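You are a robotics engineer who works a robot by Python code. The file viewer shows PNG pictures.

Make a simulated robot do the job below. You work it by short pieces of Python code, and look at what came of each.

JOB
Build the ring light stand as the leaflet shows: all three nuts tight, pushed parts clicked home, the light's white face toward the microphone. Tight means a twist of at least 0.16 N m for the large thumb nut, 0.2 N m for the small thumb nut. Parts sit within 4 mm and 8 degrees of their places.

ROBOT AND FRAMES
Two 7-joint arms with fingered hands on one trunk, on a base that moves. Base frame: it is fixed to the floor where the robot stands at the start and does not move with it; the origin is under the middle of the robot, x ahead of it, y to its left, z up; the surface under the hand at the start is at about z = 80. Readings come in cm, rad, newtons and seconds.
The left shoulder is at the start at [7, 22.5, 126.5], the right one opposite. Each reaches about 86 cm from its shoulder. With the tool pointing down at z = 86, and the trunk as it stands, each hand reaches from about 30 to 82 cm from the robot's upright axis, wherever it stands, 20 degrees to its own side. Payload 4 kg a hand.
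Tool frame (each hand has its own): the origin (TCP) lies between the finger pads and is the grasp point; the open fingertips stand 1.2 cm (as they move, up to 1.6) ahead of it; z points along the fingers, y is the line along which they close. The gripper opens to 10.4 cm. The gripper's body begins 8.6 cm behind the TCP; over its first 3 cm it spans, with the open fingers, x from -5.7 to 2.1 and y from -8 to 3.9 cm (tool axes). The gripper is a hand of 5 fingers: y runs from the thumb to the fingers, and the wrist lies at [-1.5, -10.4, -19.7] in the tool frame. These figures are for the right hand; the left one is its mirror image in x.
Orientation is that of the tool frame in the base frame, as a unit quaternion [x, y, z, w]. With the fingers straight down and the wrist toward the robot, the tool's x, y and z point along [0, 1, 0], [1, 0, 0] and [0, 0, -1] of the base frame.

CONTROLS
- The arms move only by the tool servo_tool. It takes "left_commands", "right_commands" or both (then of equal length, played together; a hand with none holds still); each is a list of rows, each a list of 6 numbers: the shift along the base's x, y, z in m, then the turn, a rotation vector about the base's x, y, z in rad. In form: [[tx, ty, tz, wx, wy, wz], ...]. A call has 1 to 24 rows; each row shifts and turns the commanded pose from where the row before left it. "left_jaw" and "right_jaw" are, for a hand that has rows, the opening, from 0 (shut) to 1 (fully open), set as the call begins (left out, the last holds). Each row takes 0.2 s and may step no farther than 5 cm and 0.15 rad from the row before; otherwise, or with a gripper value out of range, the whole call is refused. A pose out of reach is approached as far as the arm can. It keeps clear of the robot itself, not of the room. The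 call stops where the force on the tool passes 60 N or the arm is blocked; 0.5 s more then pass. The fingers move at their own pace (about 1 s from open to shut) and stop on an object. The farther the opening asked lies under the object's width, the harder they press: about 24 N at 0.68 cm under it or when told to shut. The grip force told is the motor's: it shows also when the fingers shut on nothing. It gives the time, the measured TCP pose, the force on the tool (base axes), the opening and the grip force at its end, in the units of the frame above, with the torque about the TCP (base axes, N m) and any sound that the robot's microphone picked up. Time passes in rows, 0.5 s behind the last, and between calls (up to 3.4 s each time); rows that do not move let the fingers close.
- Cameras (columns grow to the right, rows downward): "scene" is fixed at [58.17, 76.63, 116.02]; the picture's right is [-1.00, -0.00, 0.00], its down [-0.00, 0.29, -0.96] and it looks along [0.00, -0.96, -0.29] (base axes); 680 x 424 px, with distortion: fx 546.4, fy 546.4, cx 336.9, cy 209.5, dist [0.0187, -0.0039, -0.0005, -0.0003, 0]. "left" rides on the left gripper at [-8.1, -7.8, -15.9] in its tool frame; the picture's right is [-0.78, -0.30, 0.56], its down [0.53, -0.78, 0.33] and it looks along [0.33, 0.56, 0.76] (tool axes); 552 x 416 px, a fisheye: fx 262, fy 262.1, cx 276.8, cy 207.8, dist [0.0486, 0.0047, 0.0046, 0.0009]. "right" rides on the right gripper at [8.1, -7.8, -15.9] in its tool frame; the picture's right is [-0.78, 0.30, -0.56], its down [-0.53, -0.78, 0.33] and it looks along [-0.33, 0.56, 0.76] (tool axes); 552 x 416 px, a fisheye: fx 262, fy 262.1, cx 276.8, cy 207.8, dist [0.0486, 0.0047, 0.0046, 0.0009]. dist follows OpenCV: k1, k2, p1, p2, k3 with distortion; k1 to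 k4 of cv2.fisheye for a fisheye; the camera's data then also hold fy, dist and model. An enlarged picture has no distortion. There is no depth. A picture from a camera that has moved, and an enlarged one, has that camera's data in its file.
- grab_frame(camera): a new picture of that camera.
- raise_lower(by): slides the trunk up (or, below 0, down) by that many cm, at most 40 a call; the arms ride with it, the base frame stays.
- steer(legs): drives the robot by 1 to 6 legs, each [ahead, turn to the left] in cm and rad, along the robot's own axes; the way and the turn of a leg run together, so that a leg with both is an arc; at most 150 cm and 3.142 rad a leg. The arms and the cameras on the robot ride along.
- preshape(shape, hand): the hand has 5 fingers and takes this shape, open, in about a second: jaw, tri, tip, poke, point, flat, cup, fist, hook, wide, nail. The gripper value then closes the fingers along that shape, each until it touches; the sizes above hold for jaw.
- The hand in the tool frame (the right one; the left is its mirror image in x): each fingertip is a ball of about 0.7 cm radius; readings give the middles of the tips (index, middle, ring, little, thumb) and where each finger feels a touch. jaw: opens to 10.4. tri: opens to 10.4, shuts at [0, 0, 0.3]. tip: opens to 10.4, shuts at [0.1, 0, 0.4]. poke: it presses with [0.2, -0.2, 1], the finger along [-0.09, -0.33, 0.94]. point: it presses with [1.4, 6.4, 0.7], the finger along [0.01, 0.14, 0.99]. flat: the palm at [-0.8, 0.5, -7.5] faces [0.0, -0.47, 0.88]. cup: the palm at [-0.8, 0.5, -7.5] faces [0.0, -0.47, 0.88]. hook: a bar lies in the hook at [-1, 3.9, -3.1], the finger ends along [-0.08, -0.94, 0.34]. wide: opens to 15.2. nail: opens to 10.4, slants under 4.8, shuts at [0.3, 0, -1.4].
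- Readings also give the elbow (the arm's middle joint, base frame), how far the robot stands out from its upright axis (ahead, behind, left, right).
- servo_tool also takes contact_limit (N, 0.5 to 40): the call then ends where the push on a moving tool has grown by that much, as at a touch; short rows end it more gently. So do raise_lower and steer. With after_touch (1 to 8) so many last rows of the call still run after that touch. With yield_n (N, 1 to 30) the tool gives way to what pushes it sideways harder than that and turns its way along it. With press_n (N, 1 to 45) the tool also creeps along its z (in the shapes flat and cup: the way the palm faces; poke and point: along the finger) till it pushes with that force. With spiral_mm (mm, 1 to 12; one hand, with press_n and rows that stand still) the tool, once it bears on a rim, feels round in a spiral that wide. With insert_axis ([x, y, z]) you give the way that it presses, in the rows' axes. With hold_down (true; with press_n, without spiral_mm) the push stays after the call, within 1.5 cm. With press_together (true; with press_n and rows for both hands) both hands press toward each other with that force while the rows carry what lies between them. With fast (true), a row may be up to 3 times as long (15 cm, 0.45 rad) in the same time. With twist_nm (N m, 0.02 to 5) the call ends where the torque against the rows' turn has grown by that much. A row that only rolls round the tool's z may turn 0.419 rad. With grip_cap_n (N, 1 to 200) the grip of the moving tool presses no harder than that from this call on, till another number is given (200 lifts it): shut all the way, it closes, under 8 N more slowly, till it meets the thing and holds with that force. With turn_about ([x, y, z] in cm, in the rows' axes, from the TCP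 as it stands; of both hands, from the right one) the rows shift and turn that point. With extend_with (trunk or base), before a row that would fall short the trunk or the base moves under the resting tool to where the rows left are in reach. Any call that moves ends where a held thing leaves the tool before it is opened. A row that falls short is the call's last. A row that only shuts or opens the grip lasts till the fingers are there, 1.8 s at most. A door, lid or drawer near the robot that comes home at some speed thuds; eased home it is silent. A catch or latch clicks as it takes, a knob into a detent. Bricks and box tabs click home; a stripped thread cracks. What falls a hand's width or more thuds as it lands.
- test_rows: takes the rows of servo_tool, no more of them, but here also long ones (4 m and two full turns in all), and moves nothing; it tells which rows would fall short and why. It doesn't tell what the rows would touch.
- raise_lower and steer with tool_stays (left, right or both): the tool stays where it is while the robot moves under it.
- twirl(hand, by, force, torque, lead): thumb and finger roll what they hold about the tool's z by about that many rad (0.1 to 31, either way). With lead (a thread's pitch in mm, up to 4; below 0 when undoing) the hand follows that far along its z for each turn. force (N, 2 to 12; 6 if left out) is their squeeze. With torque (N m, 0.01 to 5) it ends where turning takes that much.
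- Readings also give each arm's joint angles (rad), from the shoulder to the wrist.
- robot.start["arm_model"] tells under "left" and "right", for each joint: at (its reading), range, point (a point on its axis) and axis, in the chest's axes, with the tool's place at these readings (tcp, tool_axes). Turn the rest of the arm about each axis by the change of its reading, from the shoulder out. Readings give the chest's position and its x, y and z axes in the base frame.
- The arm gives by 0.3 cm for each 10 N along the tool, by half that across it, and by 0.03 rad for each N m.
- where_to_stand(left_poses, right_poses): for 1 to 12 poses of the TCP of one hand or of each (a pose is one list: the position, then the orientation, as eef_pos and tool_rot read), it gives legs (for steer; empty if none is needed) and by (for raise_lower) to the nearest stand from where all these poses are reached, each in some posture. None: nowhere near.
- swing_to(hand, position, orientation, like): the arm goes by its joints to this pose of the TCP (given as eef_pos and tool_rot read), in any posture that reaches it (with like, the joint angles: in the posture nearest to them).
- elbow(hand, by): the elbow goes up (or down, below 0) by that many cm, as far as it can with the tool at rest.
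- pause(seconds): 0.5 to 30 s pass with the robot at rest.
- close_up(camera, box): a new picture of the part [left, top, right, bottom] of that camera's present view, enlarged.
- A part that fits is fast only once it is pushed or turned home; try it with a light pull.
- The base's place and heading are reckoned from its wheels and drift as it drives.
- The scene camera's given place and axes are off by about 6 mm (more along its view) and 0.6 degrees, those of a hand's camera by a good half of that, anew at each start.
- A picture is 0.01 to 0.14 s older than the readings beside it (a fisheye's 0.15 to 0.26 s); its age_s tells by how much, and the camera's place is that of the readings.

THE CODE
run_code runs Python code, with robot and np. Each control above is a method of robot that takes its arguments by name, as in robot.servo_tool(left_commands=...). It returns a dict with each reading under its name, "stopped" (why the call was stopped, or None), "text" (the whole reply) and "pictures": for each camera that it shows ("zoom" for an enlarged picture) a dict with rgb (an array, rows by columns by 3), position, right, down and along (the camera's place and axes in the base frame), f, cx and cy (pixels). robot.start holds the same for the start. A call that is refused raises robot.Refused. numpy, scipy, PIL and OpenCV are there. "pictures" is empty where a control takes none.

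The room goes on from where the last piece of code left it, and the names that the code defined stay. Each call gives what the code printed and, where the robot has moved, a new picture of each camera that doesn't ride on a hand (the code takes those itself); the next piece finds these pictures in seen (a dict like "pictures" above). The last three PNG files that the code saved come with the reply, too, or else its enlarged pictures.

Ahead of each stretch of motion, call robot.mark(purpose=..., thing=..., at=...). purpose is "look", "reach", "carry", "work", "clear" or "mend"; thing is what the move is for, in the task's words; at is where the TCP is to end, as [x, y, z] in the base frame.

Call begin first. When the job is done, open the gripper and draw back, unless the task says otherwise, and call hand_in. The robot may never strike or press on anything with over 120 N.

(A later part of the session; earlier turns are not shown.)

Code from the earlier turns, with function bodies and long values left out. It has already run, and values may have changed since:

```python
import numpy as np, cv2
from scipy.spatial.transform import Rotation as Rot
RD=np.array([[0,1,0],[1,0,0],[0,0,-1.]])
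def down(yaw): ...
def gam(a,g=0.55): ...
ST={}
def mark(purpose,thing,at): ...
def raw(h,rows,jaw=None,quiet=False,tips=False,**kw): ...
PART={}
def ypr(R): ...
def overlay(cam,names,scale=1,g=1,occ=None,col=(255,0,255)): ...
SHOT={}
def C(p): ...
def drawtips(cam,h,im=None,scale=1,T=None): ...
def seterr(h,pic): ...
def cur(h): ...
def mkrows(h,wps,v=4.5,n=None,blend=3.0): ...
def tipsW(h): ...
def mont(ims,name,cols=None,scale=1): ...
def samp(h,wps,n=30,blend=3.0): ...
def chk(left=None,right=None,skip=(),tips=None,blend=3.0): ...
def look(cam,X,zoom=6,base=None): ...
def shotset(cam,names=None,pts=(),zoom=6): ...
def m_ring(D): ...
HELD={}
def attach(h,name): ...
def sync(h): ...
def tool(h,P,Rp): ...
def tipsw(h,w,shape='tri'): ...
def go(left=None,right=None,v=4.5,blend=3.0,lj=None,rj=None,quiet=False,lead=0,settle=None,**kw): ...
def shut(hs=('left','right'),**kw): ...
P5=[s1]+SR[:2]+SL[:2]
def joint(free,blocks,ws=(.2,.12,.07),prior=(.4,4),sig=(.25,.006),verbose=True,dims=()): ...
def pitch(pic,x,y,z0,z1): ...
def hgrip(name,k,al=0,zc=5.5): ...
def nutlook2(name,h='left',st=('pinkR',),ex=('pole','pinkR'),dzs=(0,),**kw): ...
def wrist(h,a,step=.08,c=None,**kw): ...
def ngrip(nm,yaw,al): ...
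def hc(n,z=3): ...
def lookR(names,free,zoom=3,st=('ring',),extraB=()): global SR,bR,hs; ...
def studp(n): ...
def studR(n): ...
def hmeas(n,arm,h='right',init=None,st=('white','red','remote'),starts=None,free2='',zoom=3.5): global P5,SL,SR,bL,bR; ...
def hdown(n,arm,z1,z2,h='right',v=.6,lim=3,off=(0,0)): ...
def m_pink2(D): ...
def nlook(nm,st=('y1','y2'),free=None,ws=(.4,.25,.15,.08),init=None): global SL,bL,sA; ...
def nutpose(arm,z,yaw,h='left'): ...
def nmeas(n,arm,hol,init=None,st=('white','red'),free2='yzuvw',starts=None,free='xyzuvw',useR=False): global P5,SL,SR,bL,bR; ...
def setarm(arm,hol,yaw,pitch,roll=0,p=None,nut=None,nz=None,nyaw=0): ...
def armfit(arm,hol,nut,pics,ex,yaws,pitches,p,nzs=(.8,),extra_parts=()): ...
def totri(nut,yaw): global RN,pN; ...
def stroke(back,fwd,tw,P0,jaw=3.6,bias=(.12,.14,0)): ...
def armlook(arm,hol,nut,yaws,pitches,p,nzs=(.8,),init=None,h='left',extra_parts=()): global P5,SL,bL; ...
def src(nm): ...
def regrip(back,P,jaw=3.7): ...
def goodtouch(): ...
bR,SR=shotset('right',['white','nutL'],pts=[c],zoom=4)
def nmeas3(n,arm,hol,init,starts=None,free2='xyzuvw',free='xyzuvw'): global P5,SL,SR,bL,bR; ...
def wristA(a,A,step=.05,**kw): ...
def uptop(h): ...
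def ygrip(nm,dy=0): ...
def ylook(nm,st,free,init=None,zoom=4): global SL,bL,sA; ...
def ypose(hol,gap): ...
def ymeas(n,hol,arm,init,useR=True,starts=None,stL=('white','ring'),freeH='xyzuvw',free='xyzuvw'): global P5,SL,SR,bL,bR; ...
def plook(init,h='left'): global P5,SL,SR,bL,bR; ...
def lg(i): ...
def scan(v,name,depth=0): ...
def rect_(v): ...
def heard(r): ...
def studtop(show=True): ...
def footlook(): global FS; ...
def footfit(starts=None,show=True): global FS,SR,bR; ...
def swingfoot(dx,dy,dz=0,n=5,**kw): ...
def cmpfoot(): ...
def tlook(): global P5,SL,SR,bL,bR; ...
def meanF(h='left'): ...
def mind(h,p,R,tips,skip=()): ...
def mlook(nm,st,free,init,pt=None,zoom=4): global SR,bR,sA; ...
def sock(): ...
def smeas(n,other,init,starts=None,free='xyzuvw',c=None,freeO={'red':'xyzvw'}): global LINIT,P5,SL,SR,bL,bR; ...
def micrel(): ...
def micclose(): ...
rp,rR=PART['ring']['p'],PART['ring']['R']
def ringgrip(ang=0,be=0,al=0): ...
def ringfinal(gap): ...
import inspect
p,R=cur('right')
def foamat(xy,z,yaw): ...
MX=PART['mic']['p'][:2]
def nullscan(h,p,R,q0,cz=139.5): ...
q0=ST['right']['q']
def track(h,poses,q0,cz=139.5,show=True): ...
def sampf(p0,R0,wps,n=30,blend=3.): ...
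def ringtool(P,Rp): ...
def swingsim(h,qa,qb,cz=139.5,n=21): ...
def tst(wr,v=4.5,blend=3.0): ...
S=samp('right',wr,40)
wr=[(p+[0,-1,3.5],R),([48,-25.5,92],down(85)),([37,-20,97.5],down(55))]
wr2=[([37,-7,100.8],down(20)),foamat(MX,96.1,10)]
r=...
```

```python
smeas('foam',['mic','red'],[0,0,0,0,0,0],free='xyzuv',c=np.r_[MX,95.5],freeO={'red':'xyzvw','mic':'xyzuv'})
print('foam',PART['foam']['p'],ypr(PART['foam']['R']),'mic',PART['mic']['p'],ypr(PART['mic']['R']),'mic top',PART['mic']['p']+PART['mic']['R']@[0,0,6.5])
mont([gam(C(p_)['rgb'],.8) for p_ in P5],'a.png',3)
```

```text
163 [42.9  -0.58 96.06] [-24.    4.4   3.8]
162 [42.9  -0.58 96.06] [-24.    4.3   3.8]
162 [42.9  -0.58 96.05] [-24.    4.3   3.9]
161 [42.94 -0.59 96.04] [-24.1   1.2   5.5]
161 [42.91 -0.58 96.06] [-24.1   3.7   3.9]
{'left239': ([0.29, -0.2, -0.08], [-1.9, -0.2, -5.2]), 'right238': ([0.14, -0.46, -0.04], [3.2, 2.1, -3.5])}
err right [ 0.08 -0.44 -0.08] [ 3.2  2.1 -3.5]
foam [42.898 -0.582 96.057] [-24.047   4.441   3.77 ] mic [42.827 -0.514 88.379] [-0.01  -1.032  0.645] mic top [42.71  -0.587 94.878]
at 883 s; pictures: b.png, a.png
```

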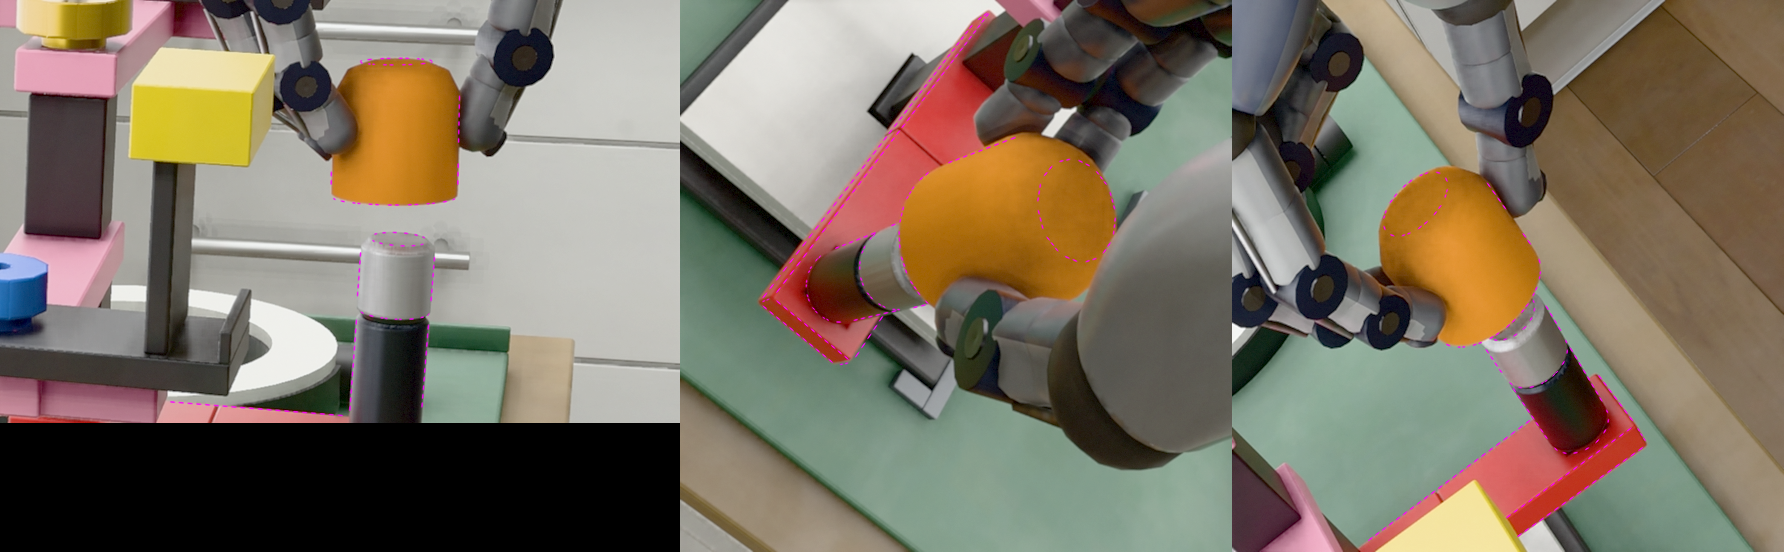

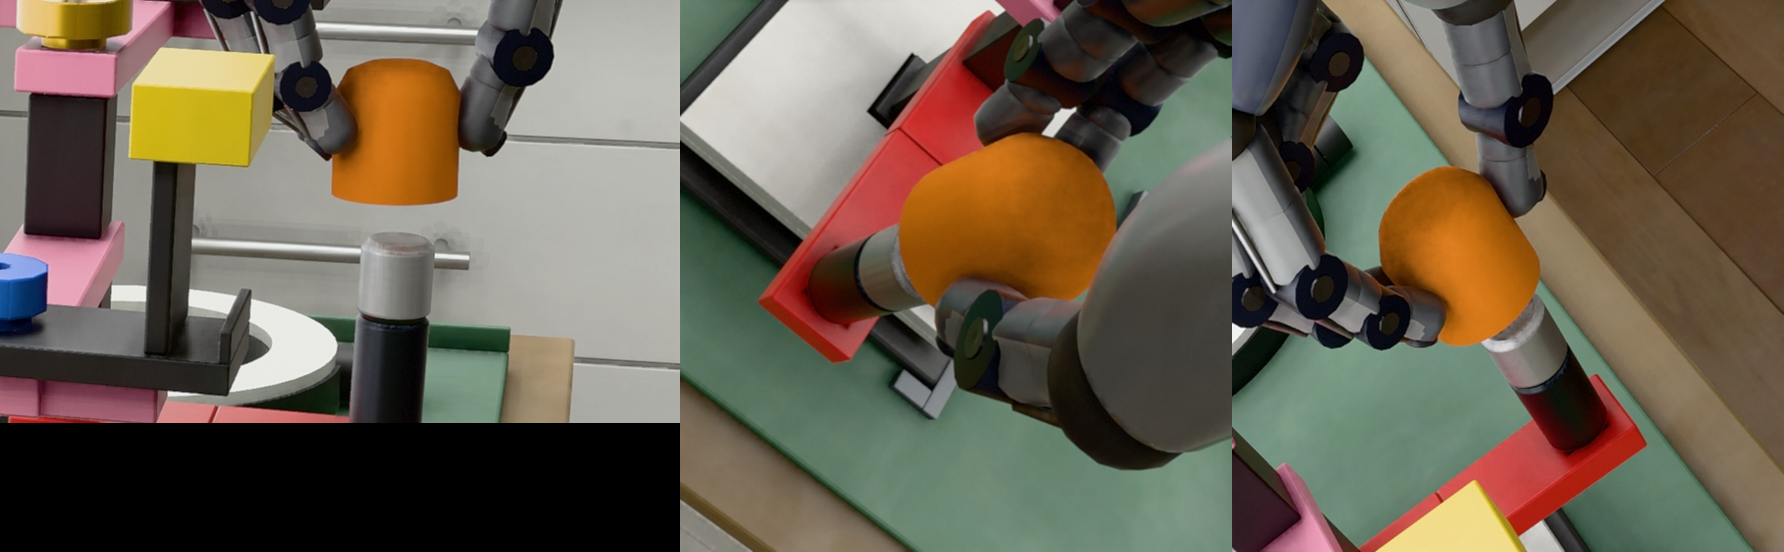

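```python
attach('right','foam')
def align(n,ax):
    a=PART[n]['R'][:,2]; v=np.cross(a,ax); return Rot.from_rotvec(v/np.linalg.norm(v)*np.arcsin(np.linalg.norm(v))).as_matrix()@PART[n]['R']
mt=PART['mic']['p']+PART['mic']['R']@[0,0,6.5]; ax=PART['mic']['R'][:,2]
pt,Rt=tool('right',mt+ax*.3,align('foam',ax)); print(pt,ypr(Rt@RD.T))
mark('carry','foam cover',pt)
r=go(None,[(pt,Rt)],v=1.0,contact_limit=2.5); sync('right')
smeas('foam',['mic','red'],SHOT[bR['shot']],free='xyzuv',c=np.r_[MX,95.],freeO={'red':'xyzvw','mic':'xyzuv'})
def frep():
    mt=PART['mic']['p']+PART['mic']['R']@[0,0,6.5]
    print('foam-mictop',(PART['foam']['p']-mt).round(2),'axes',np.degrees(PART['foam']['R'][:2,2]).round(1),np.degrees(PART['mic']['R'][:2,2]).round(1),'mic top',mt)
frep()
```

```text
[42.8   -0.536 97.549] [10.513 -2.547 -4.49 ]
right p [42.65 -0.37 97.53] ypr [10.2 -2.5 -4.6] F [-0.2 -0.5 -0.4] M [-0.02  0.01 -0.02] w 2.56 g 9.5 q [ 0.66  0.38 -1.6   2.13 -0.05 -1.7   1.41] el [ 35. -33. 115.]
   t: 884.8 | left_mean force: [0.0, 0.06, 0.01] | right_mean force: [0.01, -0.03, -0.25] | right_touch: [[0.57, 1.35, 0.28], [-0.9, 1.47, 0.3], -, -, [-0.16, -1.63, 0.3]] | right joints allow a turn about the tool's z of: [0.873, -4.887] | chest position: [7.83, -1.91, 139.71]
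178 [42.72 -0.5  95.35] [-24.6  -1.2   0.3]
177 [42.73 -0.5  95.33] [-24.6  -0.9   1. ]
177 [42.73 -0.5  95.33] [-24.6  -0.9   1. ]
169 [42.74 -0.63 95.27] [-24.4  -3.5  -3.9]
165 [42.55 -0.36 95.32] [-24.6  -0.3   3. ]
{'right240': ([0.22, -0.3, -0.05], [1.8, 2.4, -3.7]), 'left241': ([0.37, -0.24, -0.04], [0.3, 0.9, -6.1])}
err right [ 0.15 -0.31 -0.09] [ 1.8  2.4 -3.7]
foam-mictop [0.01 0.01 0.45] axes [-1.2  0.2] [-1.1  0.5] mic top [42.713 -0.517 94.897]
at 885 s; pictures: scene, b.png
```

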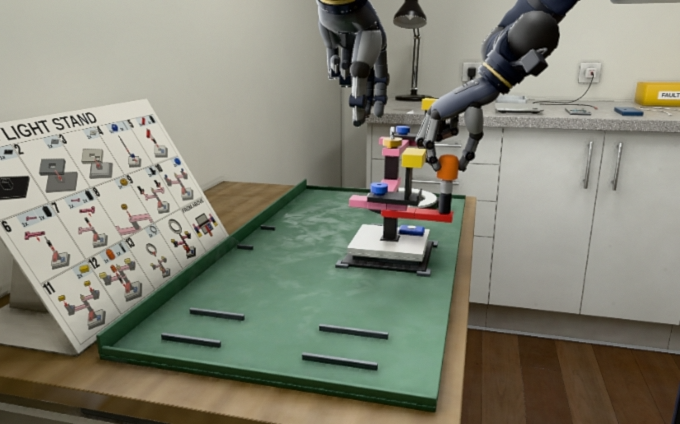

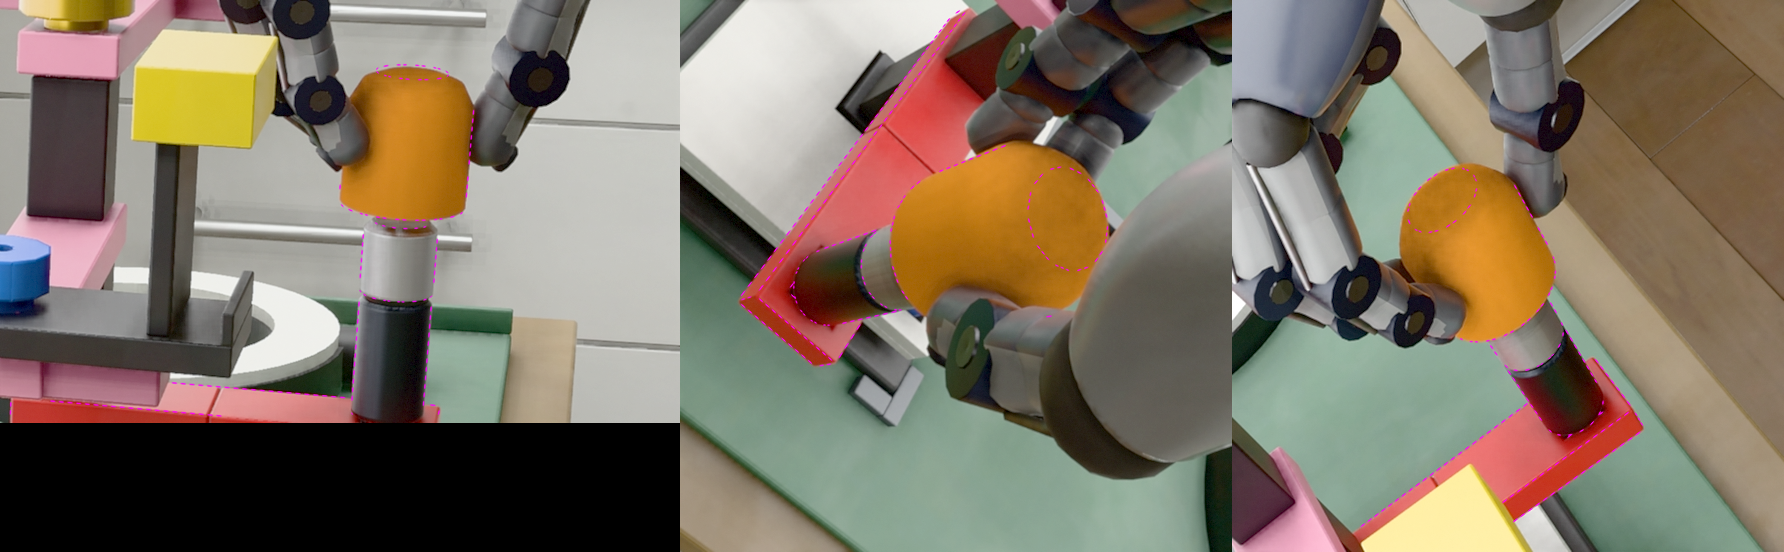

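```python
attach('right','foam')
mark('work','foam cover',cur('right')[0]-[0,0,3.])
r=raw('right',[[0.002,0,-.11]]*20+[[0,0,0]]*2,contact_limit=2.0); sync('right')
print(r['stopped'],heard(r),meanF('right'),PART['foam']['p'])
```

```text
right p [42.77 -0.49 95.5 ] ypr [10.2 -2.4 -4.7] F [ 0.1 -0.8 -0.1] M [-0.04 -0.02 -0.06] w 2.56 g 10.1 q [ 0.63  0.39 -1.62  2.07 -0.08 -1.64  1.42] el [ 34. -33. 114.]
   t: 889.4 | left_mean force: [0.01, -0.15, -0.07] | right_mean force: [-0.27, 0.02, -0.12] | right_touch: [[0.53, 1.39, 0.17], [-0.88, 1.48, 0.25], -, -, [-0.07, -1.59, 0.24]] | right joints allow a turn about the tool's z of: [1.047, -1.571] | chest position: [7.83, -1.91, 139.71]
None [] [-0.267 -0.043 -0.12 ] [42.772 -0.749 93.332]
at 889 s; pictures: scene
```

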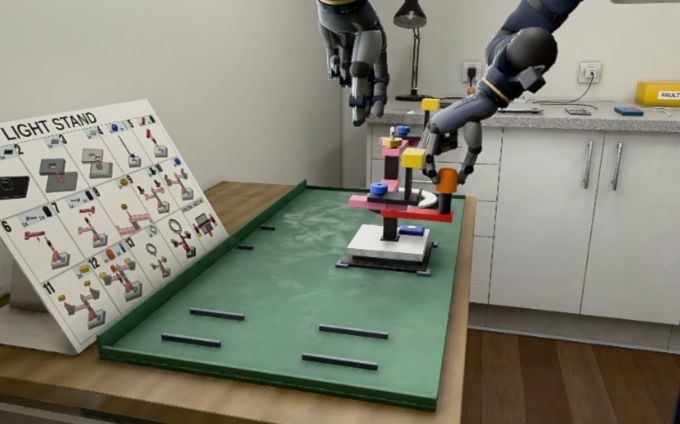

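```python
r=raw('right',[[0.004,0.003,-.08]]*20+[[0,0,0]]*2,contact_limit=2.0); sync('right')
print(r['stopped'],heard(r),meanF('right'),PART['foam']['p'])
smeas('foam',['mic','red'],SHOT[bR['shot']],free='xyzuv',c=np.r_[MX,93.],freeO={'red':'xyzvw','mic':'xyzuv'}); frep()
```

```text
right p [42.73 -0.36 94.79] ypr [10.2 -2.4 -4.7] F [ 0.7  0.6 -0.3] M [ 0.02  0.   -0.01] w 2.56 g 9.9 q [ 0.62  0.39 -1.62  2.06 -0.09 -1.63  1.42] el [ 34. -33. 114.]
   t: 891.6 | right_touch: [[0.61, 1.51, 0.24], [-0.9, 1.66, 0.34], -, -, [-0.13, -1.62, 0.11]] | right joints allow a turn about the tool's z of: [1.047, -1.571] | chest position: [7.84, -1.92, 139.71] | heard: snap | stopped in row 8 (right hand): the force on the tool changed by as much as was asked; the commanded pose now lies on the row's line, as far along as the tool got
stopped in row 8 (right hand): the force on the tool changed by as much as was asked; the commanded pose now lies on the row's line, as far along as the tool got ['heard: snap'] [ 0.686  0.575 -0.3  ] [42.732 -0.625 92.622]
177 [42.73 -0.43 92.55] [-24.6   0.7   3.1]
177 [42.74 -0.43 92.54] [-24.6   0.7   3.4]
177 [42.74 -0.43 92.54] [-24.6   0.6   3.7]
177 [42.72 -0.43 92.57] [-24.6   0.5   2.1]
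176 [42.73 -0.43 92.58] [-24.6   0.2   1.7]
{'right242': ([0.05, -0.24, -0.08], [-1.7, 2.9, -0.4]), 'left243': ([0.41, -0.26, -0.01], [1.4, 1.5, -6.0])}
err right [ 0.01 -0.27 -0.1 ] [-1.7  2.9 -0.4]
foam-mictop [ 0.01  0.04 -2.31] axes [-0.7 -3.1] [-0.9  0.3] mic top [42.721 -0.469 94.851]
at 892 s; pictures: scene, b.png
```

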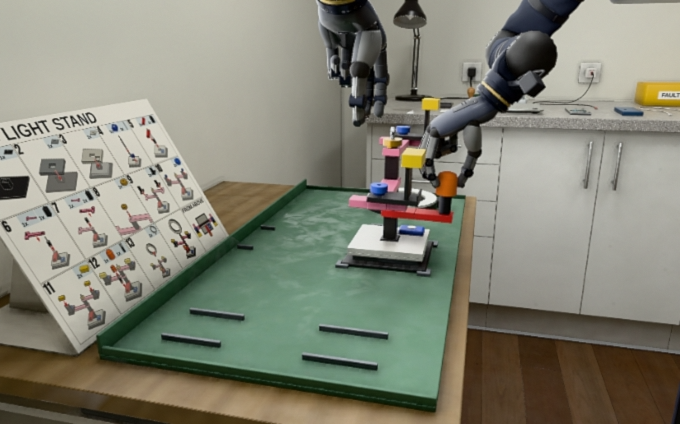

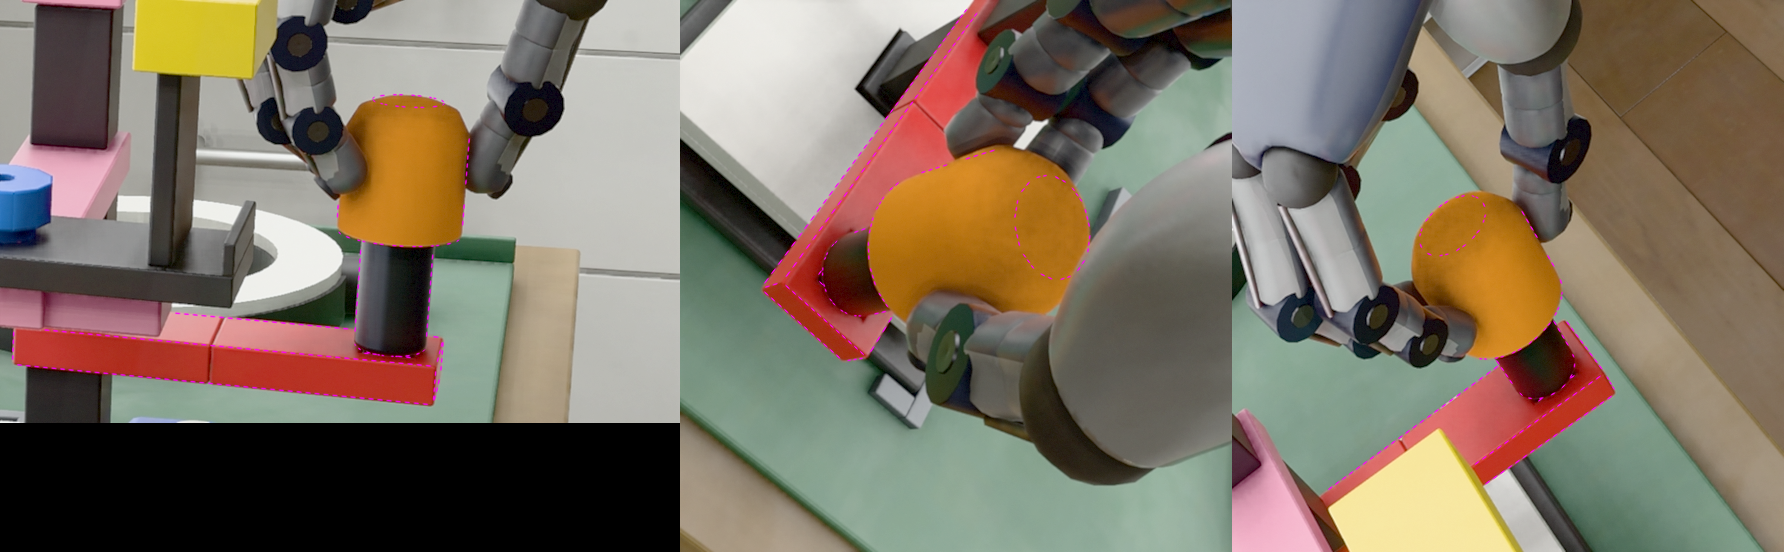

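```python
HELD.pop('right',None)
p,R=cur('right')
print(mind('right',p,R,tipsw('right',5.),('foam','mic')))
pg,Rg=ringgrip(0,0,0)
print(PART['ring']['p'],ypr(PART['ring']['R']),rp)
print('at grip',mind('right',pg,Rg,tipsw('right',5.),('ring',)))
wr=[(p+[-.2,0,4.5],R),([38,-8,101],down(0)),([38,-21,99],down(0)),([54,-30,92],down(3)),(pg+[0,0,4],Rg)]
print(tst(wr)); S=samp('right',wr,40); print([mind('right',a,b,tipsw('right',5.),())for a,b in S])
track('right',S,ST['right']['q']);
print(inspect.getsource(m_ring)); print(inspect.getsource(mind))
```

```text
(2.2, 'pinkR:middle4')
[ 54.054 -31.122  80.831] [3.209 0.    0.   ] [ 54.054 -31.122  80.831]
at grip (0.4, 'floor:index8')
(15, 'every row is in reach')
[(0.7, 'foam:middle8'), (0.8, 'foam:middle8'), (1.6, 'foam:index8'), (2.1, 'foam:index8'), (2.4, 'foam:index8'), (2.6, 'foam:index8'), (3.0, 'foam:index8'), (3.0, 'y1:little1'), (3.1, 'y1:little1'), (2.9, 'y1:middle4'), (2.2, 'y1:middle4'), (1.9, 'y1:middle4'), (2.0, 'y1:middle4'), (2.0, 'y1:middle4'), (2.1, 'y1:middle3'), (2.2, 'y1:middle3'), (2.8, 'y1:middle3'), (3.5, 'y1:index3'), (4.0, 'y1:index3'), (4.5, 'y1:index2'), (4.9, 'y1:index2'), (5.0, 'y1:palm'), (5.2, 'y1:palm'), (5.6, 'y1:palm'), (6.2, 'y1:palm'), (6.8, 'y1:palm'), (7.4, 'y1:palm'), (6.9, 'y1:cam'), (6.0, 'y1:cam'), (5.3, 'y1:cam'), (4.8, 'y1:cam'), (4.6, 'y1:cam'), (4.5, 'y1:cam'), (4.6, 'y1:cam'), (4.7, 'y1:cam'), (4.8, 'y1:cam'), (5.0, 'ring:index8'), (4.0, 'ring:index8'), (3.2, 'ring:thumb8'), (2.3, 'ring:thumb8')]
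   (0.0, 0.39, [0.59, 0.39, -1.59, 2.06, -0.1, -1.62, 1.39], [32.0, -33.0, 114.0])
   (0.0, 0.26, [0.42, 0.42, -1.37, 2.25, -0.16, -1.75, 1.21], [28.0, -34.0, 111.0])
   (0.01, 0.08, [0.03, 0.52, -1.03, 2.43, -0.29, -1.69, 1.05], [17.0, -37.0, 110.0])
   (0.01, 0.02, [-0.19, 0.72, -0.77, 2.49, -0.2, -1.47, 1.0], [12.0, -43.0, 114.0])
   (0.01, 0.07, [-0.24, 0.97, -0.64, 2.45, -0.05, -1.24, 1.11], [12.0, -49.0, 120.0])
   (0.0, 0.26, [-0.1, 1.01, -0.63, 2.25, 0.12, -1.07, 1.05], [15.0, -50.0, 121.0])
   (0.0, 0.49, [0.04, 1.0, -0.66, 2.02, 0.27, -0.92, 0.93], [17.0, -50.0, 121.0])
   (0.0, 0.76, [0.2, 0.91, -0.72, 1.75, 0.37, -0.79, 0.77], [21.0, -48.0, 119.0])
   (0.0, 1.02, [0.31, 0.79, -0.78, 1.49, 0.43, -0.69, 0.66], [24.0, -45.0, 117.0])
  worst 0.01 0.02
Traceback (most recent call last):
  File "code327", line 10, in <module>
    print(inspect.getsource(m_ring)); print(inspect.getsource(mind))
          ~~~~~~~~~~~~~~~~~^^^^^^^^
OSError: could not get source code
at 892 s; pictures: scene
```

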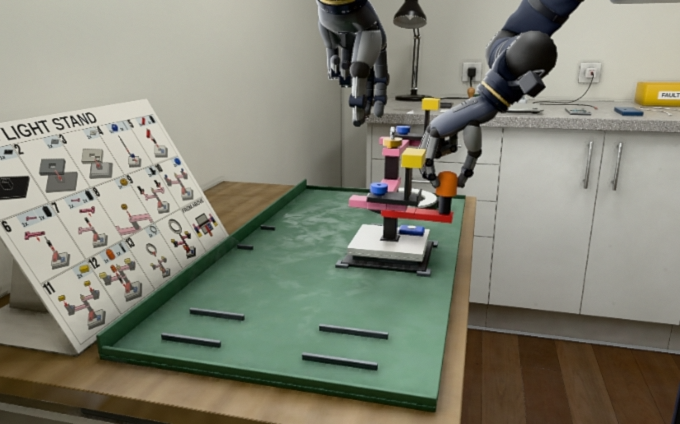

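```python
mark('clear','foam cover',wr[0][0])
r=raw('right',[[0,0,0]]*2,jaw=.48); print(heard(r))
p,R=cur('right')
wr=[(p+[-.2,0,4.8],R),([38,-8,101],down(0)),([38,-21,99],down(0)),([54,-30,92],down(3)),(pg+[0,0,4],Rg)]
if ST['right']['w']>4.5:
    mark('reach','ring light',wr[-1][0])
    r=go(None,wr,v=4.0,blend=2.5); print(heard(r))
    v=studtop()
    im=look('scene',[43,-.6,93],6); mont([gam(C(im)['rgb'],.8)],'b.png',1)
```

```text
right p [42.59 -0.31 94.8 ] ypr [10.4 -2.4 -4.9] F [-0.  -1.1  0.2] M [-0.   -0.03 -0.04] w 4.93 g 0.1 q [ 0.62  0.39 -1.62  2.06 -0.09 -1.63  1.42] el [ 34. -33. 114.]
   t: 893.5 | left_mean force: [0.1, 0.0, -0.09] | right_mean force: [0.08, 0.03, 0.29] | right joints allow a turn about the tool's z of: [1.047, -1.571] | chest position: [7.83, -1.91, 139.71]
[]
right p [ 60.68 -30.69  86.47] ypr [ 2.9  0.1 -0. ] F [0.4 0.2 0.7] M [-0.01 -0.02 -0.01] w 4.93 g 0.2 q [ 0.77  0.93 -1.51  1.5   0.32 -0.57  1.24] el [ 30. -48. 124.]
   t: 897.6 | left_mean force: [0.31, 0.28, -0.11] | right_mean force: [-0.01, -0.05, -0.03] | right joints allow a turn about the tool's z of: [2.793, -0.698] | chest position: [7.84, -1.93, 139.7]
[]
at 898 s; pictures: scene, a.png, b.png
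```

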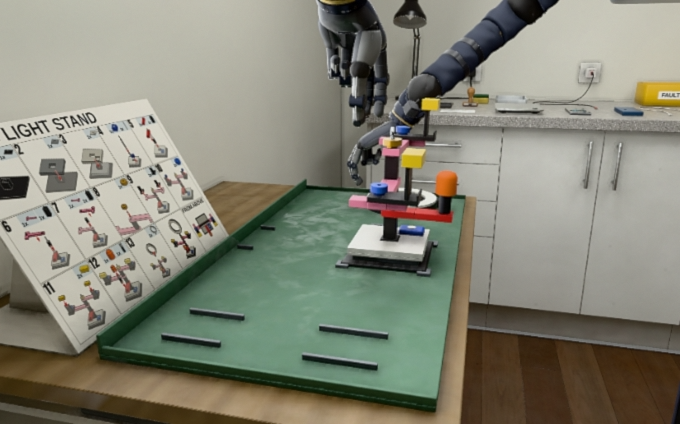

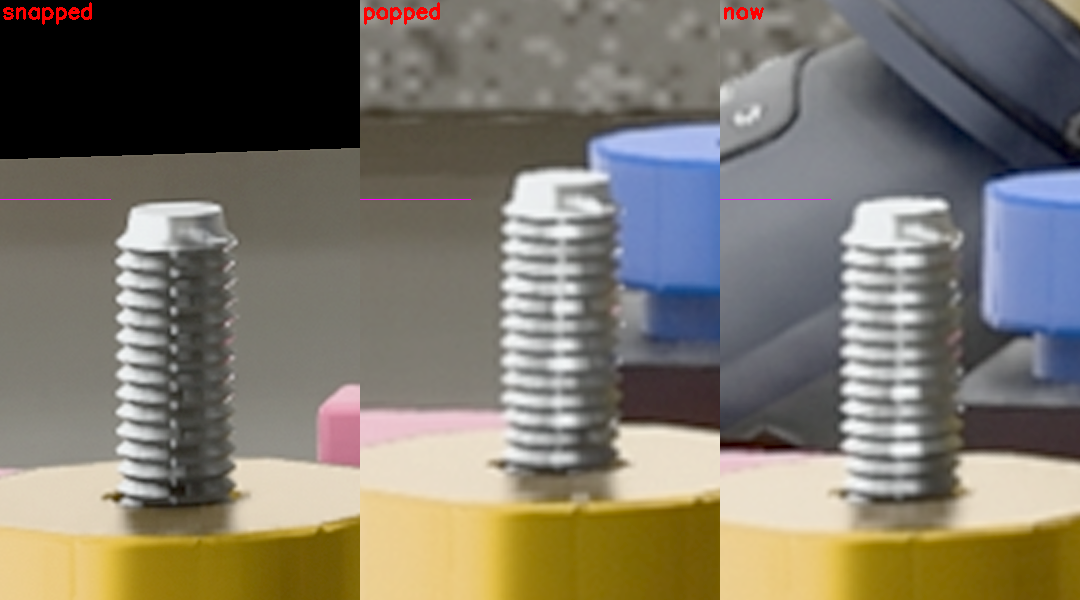

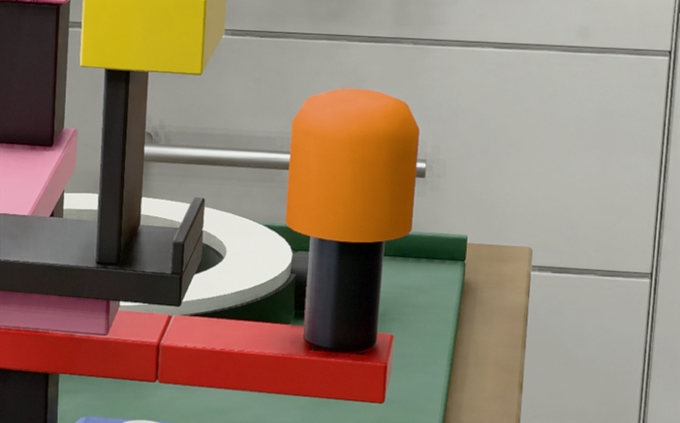

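```python
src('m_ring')
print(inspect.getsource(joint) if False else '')
bR,SR=shotset('right',['ring'],pts=[pg],zoom=2.2); SHOT[bR['shot']]=np.array([.1,-.3,-.2,0,0,0.])
sA=look('scene',rp+[0,0,1],4); sA['occ']=list(PART)
mont([drawtips(C(p_),'right',overlay(C(p_),['ring'],1,.7)) for p_ in (SR[0],sA)]+[drawtips(C(bR),'right',overlay(C(bR),['ring'],1,.7))],'b.png',3)
z=robot.close_up(camera='scene',box=[90,215,240,310])['pictures']['zoom']['rgb']
mont([cv2.resize(z,None,fx=2,fy=2,interpolation=cv2.INTER_CUBIC)],'a.png',1)
```

```text
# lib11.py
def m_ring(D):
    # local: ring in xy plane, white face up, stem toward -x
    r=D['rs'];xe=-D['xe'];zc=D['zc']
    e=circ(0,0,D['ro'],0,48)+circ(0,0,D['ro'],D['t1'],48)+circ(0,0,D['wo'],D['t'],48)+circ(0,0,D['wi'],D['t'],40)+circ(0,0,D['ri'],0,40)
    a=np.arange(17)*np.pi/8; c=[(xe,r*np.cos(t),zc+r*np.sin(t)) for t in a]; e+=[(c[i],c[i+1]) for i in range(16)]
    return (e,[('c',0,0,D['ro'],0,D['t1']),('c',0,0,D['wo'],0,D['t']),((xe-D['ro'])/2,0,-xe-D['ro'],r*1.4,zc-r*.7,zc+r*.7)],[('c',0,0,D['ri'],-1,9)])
at 898 s; pictures: b.png, a.png
```

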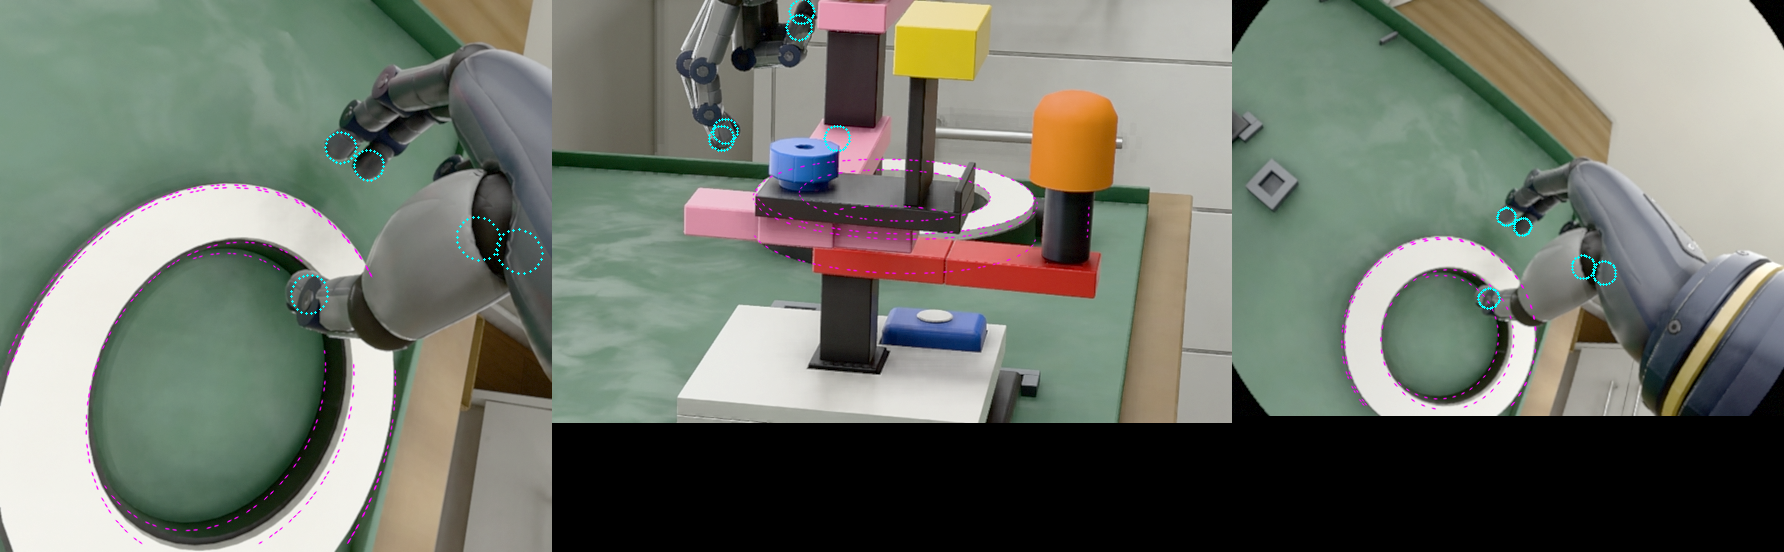

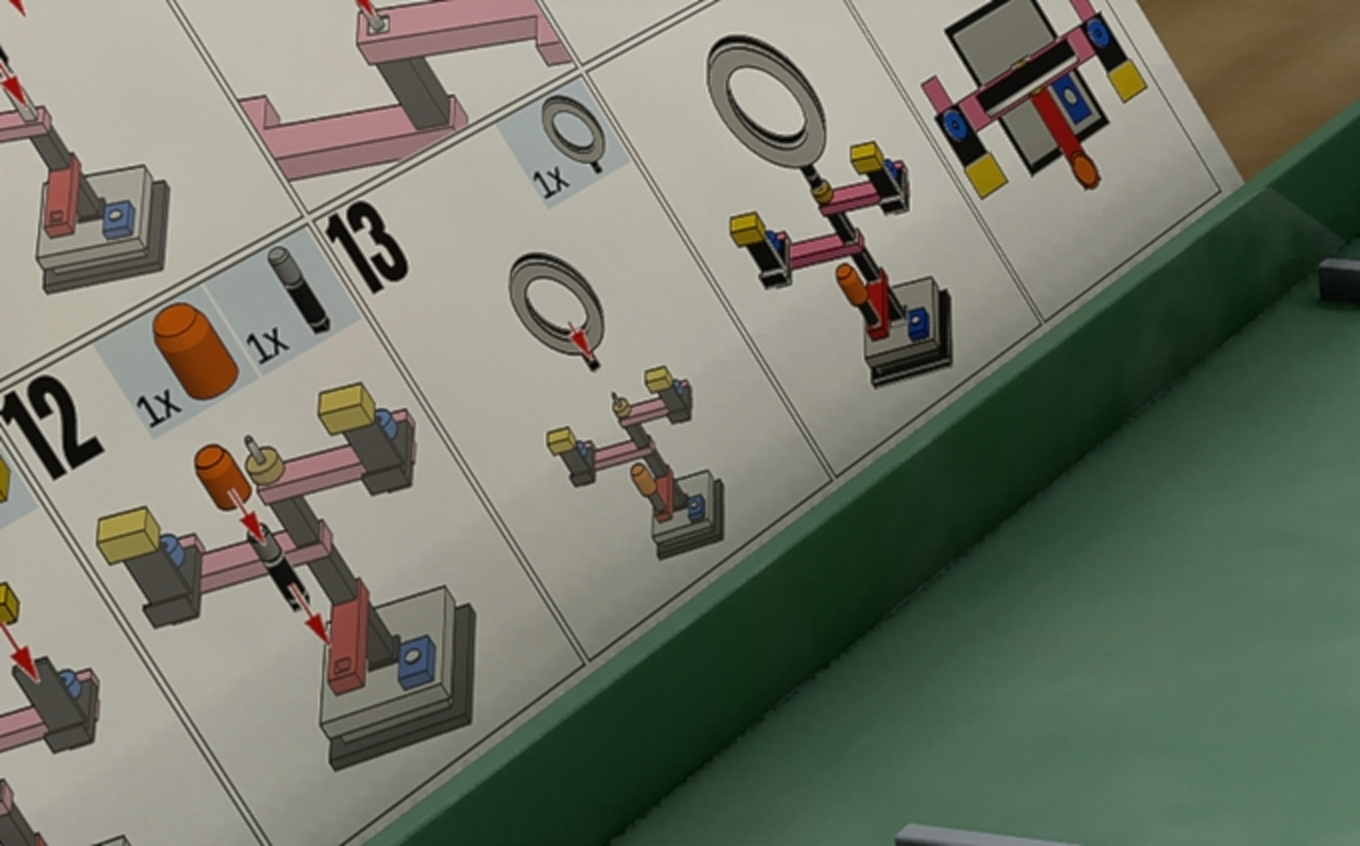

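```python
joint({},[(SR[0],'ring'),(sA,'ring')],ws=(.5,.3,.15,.08),prior=(.4,8)); seterr('right',bR)
mont([drawtips(C(p_),'right',overlay(C(p_),['ring'],1,.7)) for p_ in (SR[0],)],'b.png',1,scale=1.6)
print('tips in ring frame',((tipsW('right')-rp)@rR).round(2).tolist())
print(cur('right')[0],pg)
```

```text
score 103 {'right244': ([-0.09, -0.33, -0.08], [-1.9, 0.5, -0.7])} {}
err right [-0.1  -0.37 -0.07] [-1.9  0.5 -0.7]
tips in ring frame [[9.7, 0.82, 5.26], [9.75, -0.85, 5.26], [5.77, -2.48, 11.12], [5.77, -3.66, 11.82], [3.21, -0.09, 5.29]]
[ 60.57  -30.785  86.498] [ 60.644 -30.752  82.281]
at 898 s; pictures: b.png
```

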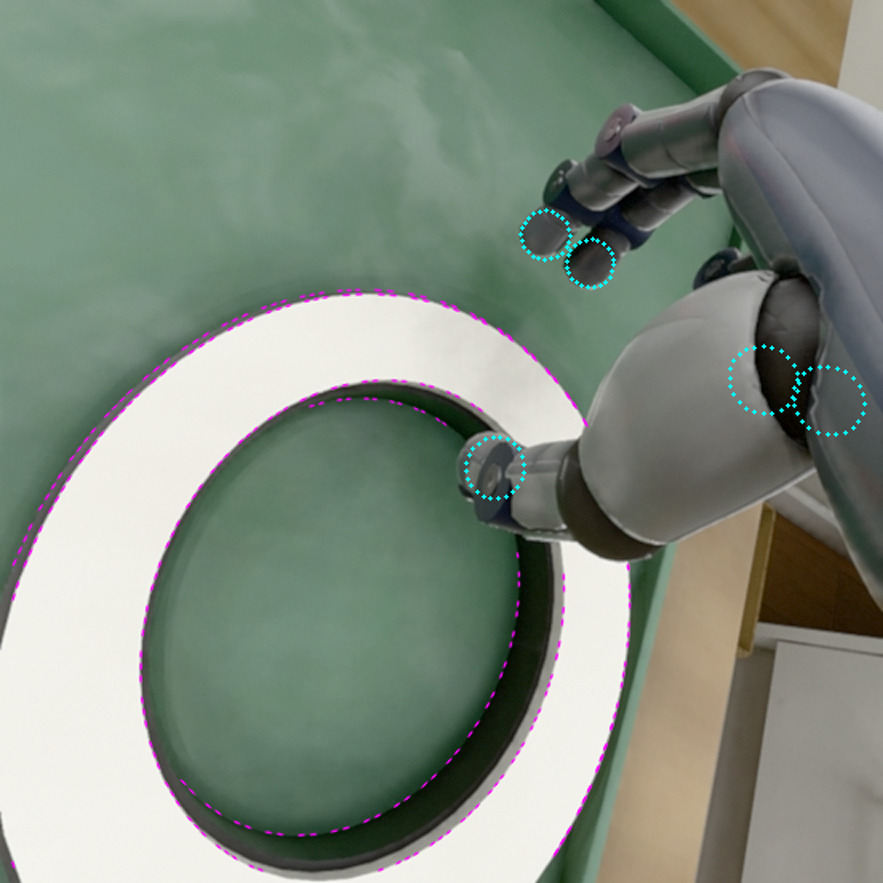

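```python
mark('reach','ring light',pg)
r=go(None,[(pg+[.08,.03,0],Rg)],v=2.0,contact_limit=3.0); print(r['stopped'])
def rlook(free={},zoom=2.0):
    global bR,SR,sA
    init=SHOT[bR['shot']].copy()
    bR,SR=shotset('right',['ring'],pts=[PART['ring']['p']+PART['ring']['R']@[3.5,0,1]],zoom=zoom); SHOT[bR['shot']]=init
    sA=look('scene',PART['ring']['p']+[0,0,1],4); sA['occ']=list(PART)
    joint(free,[(SR[0],'ring'),(sA,'ring')],ws=(.5,.3,.15,.08),prior=(.4,8))
    mont([drawtips(C(p_),'right',overlay(C(p_),['ring'],1,.7)) for p_ in (SR[0],sA)],'b.png',2,scale=1.3)
    print('tips in ring frame',((tipsW('right')-PART['ring']['p'])@PART['ring']['R'])[[0,1,4]].round(2).tolist())
rlook(); seterr('right',bR)
print('tips in ring frame',((tipsW('right')-rp)@rR)[[0,1,4]].round(2).tolist())
```

```text
right p [ 60.83 -30.66  82.14] ypr [ 3.5 -0.  -0. ] F [-0.1 -0.8 -0.3] M [-0.   -0.03  0.02] w 4.93 g 0.2 q [ 0.72  0.84 -1.52  1.34  0.25 -0.48  1.28] el [ 31. -45. 122.]
   t: 900.2 | left_mean force: [0.0, -0.09, -0.08] | right_mean force: [-0.16, -0.15, 0.15] | right joints allow a turn about the tool's z of: [2.269, -1.571] | chest position: [7.83, -1.93, 139.67]
None
score 106 {'right245': ([-0.07, -0.39, -0.07], [-3.5, 0.8, -0.9])} {}
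tips in ring frame [[9.95, 0.97, 0.9], [10.02, -0.7, 0.9], [3.48, -0.02, 0.93]]
err right [-0.09 -0.45 -0.05] [-3.5  0.8 -0.9]
tips in ring frame [[9.97, 0.88, 0.92], [10.03, -0.79, 0.92], [3.49, -0.11, 0.96]]
at 900 s; pictures: scene, b.png
```

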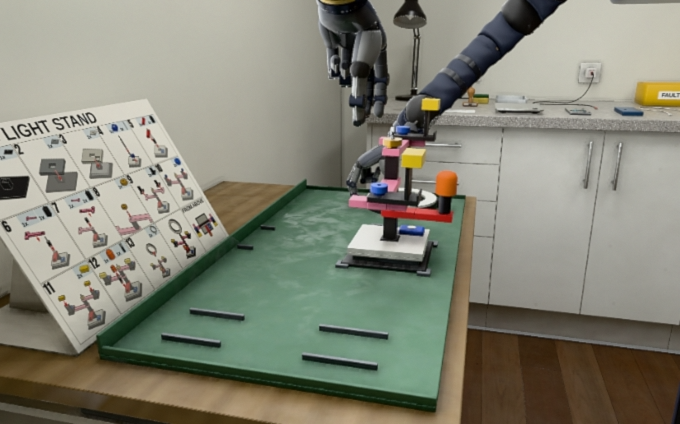

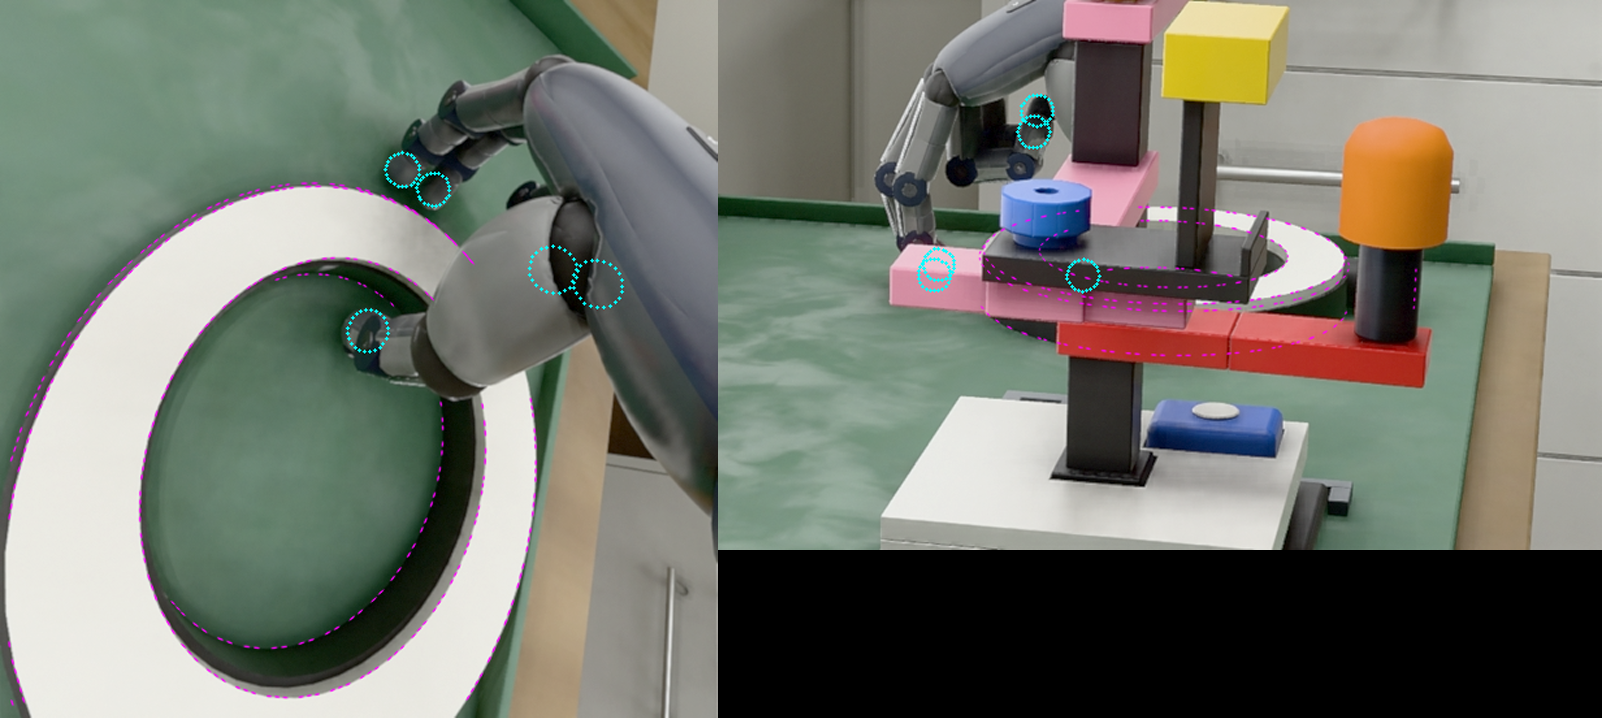

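```python
shut(['right'],grip_cap_n=24)
rlook({'ring':'xy'}); seterr('right',bR)
print(PART['ring']['p'],ypr(PART['ring']['R']),rp)
```

```text
right p [ 60.73 -30.71  82.11] ypr [ 3.5 -0.  -0.1] F [ 0.2 -0.5 -0.7] M [ 0.01 -0.05  0.04] w 2.03 g 24.8 q [ 0.72  0.84 -1.52  1.34  0.25 -0.48  1.28] el [ 31. -46. 122.]
  tips [[0.88, 1.66, 0.4], [-0.89, 1.75, 0.35], [-2.54, -0.69, -5.73], [-3.61, -0.78, -6.47], [0.01, -1.89, 0.28]]
   t: 901.8 | left_mean force: [0.24, 0.02, -0.02] | right_mean force: [0.13, 0.21, 0.09] | right_touch: [[0.81, 1.16, 0.4], [-0.87, 1.35, 0.42], -, -, [-0.03, -1.32, 0.32]] | right joints allow a turn about the tool's z of: [2.269, -1.571] | chest position: [7.84, -1.94, 139.67]
ring [ 54.071 -31.073  80.831] [3.21 0.   0.  ]
score 106 {'right246': ([0.03, -0.33, -0.17], [-3.0, 0.2, -0.4])} {}
tips in ring frame [[8.33, 0.87, 0.88], [8.43, -0.89, 0.93], [4.78, -0.02, 1.0]]
err right [ 0.03 -0.38 -0.15] [-3.   0.2 -0.4]
[ 54.071 -31.073  80.831] [3.209 0.    0.   ] [ 54.054 -31.122  80.831]
at 902 s; pictures: scene, b.png
```

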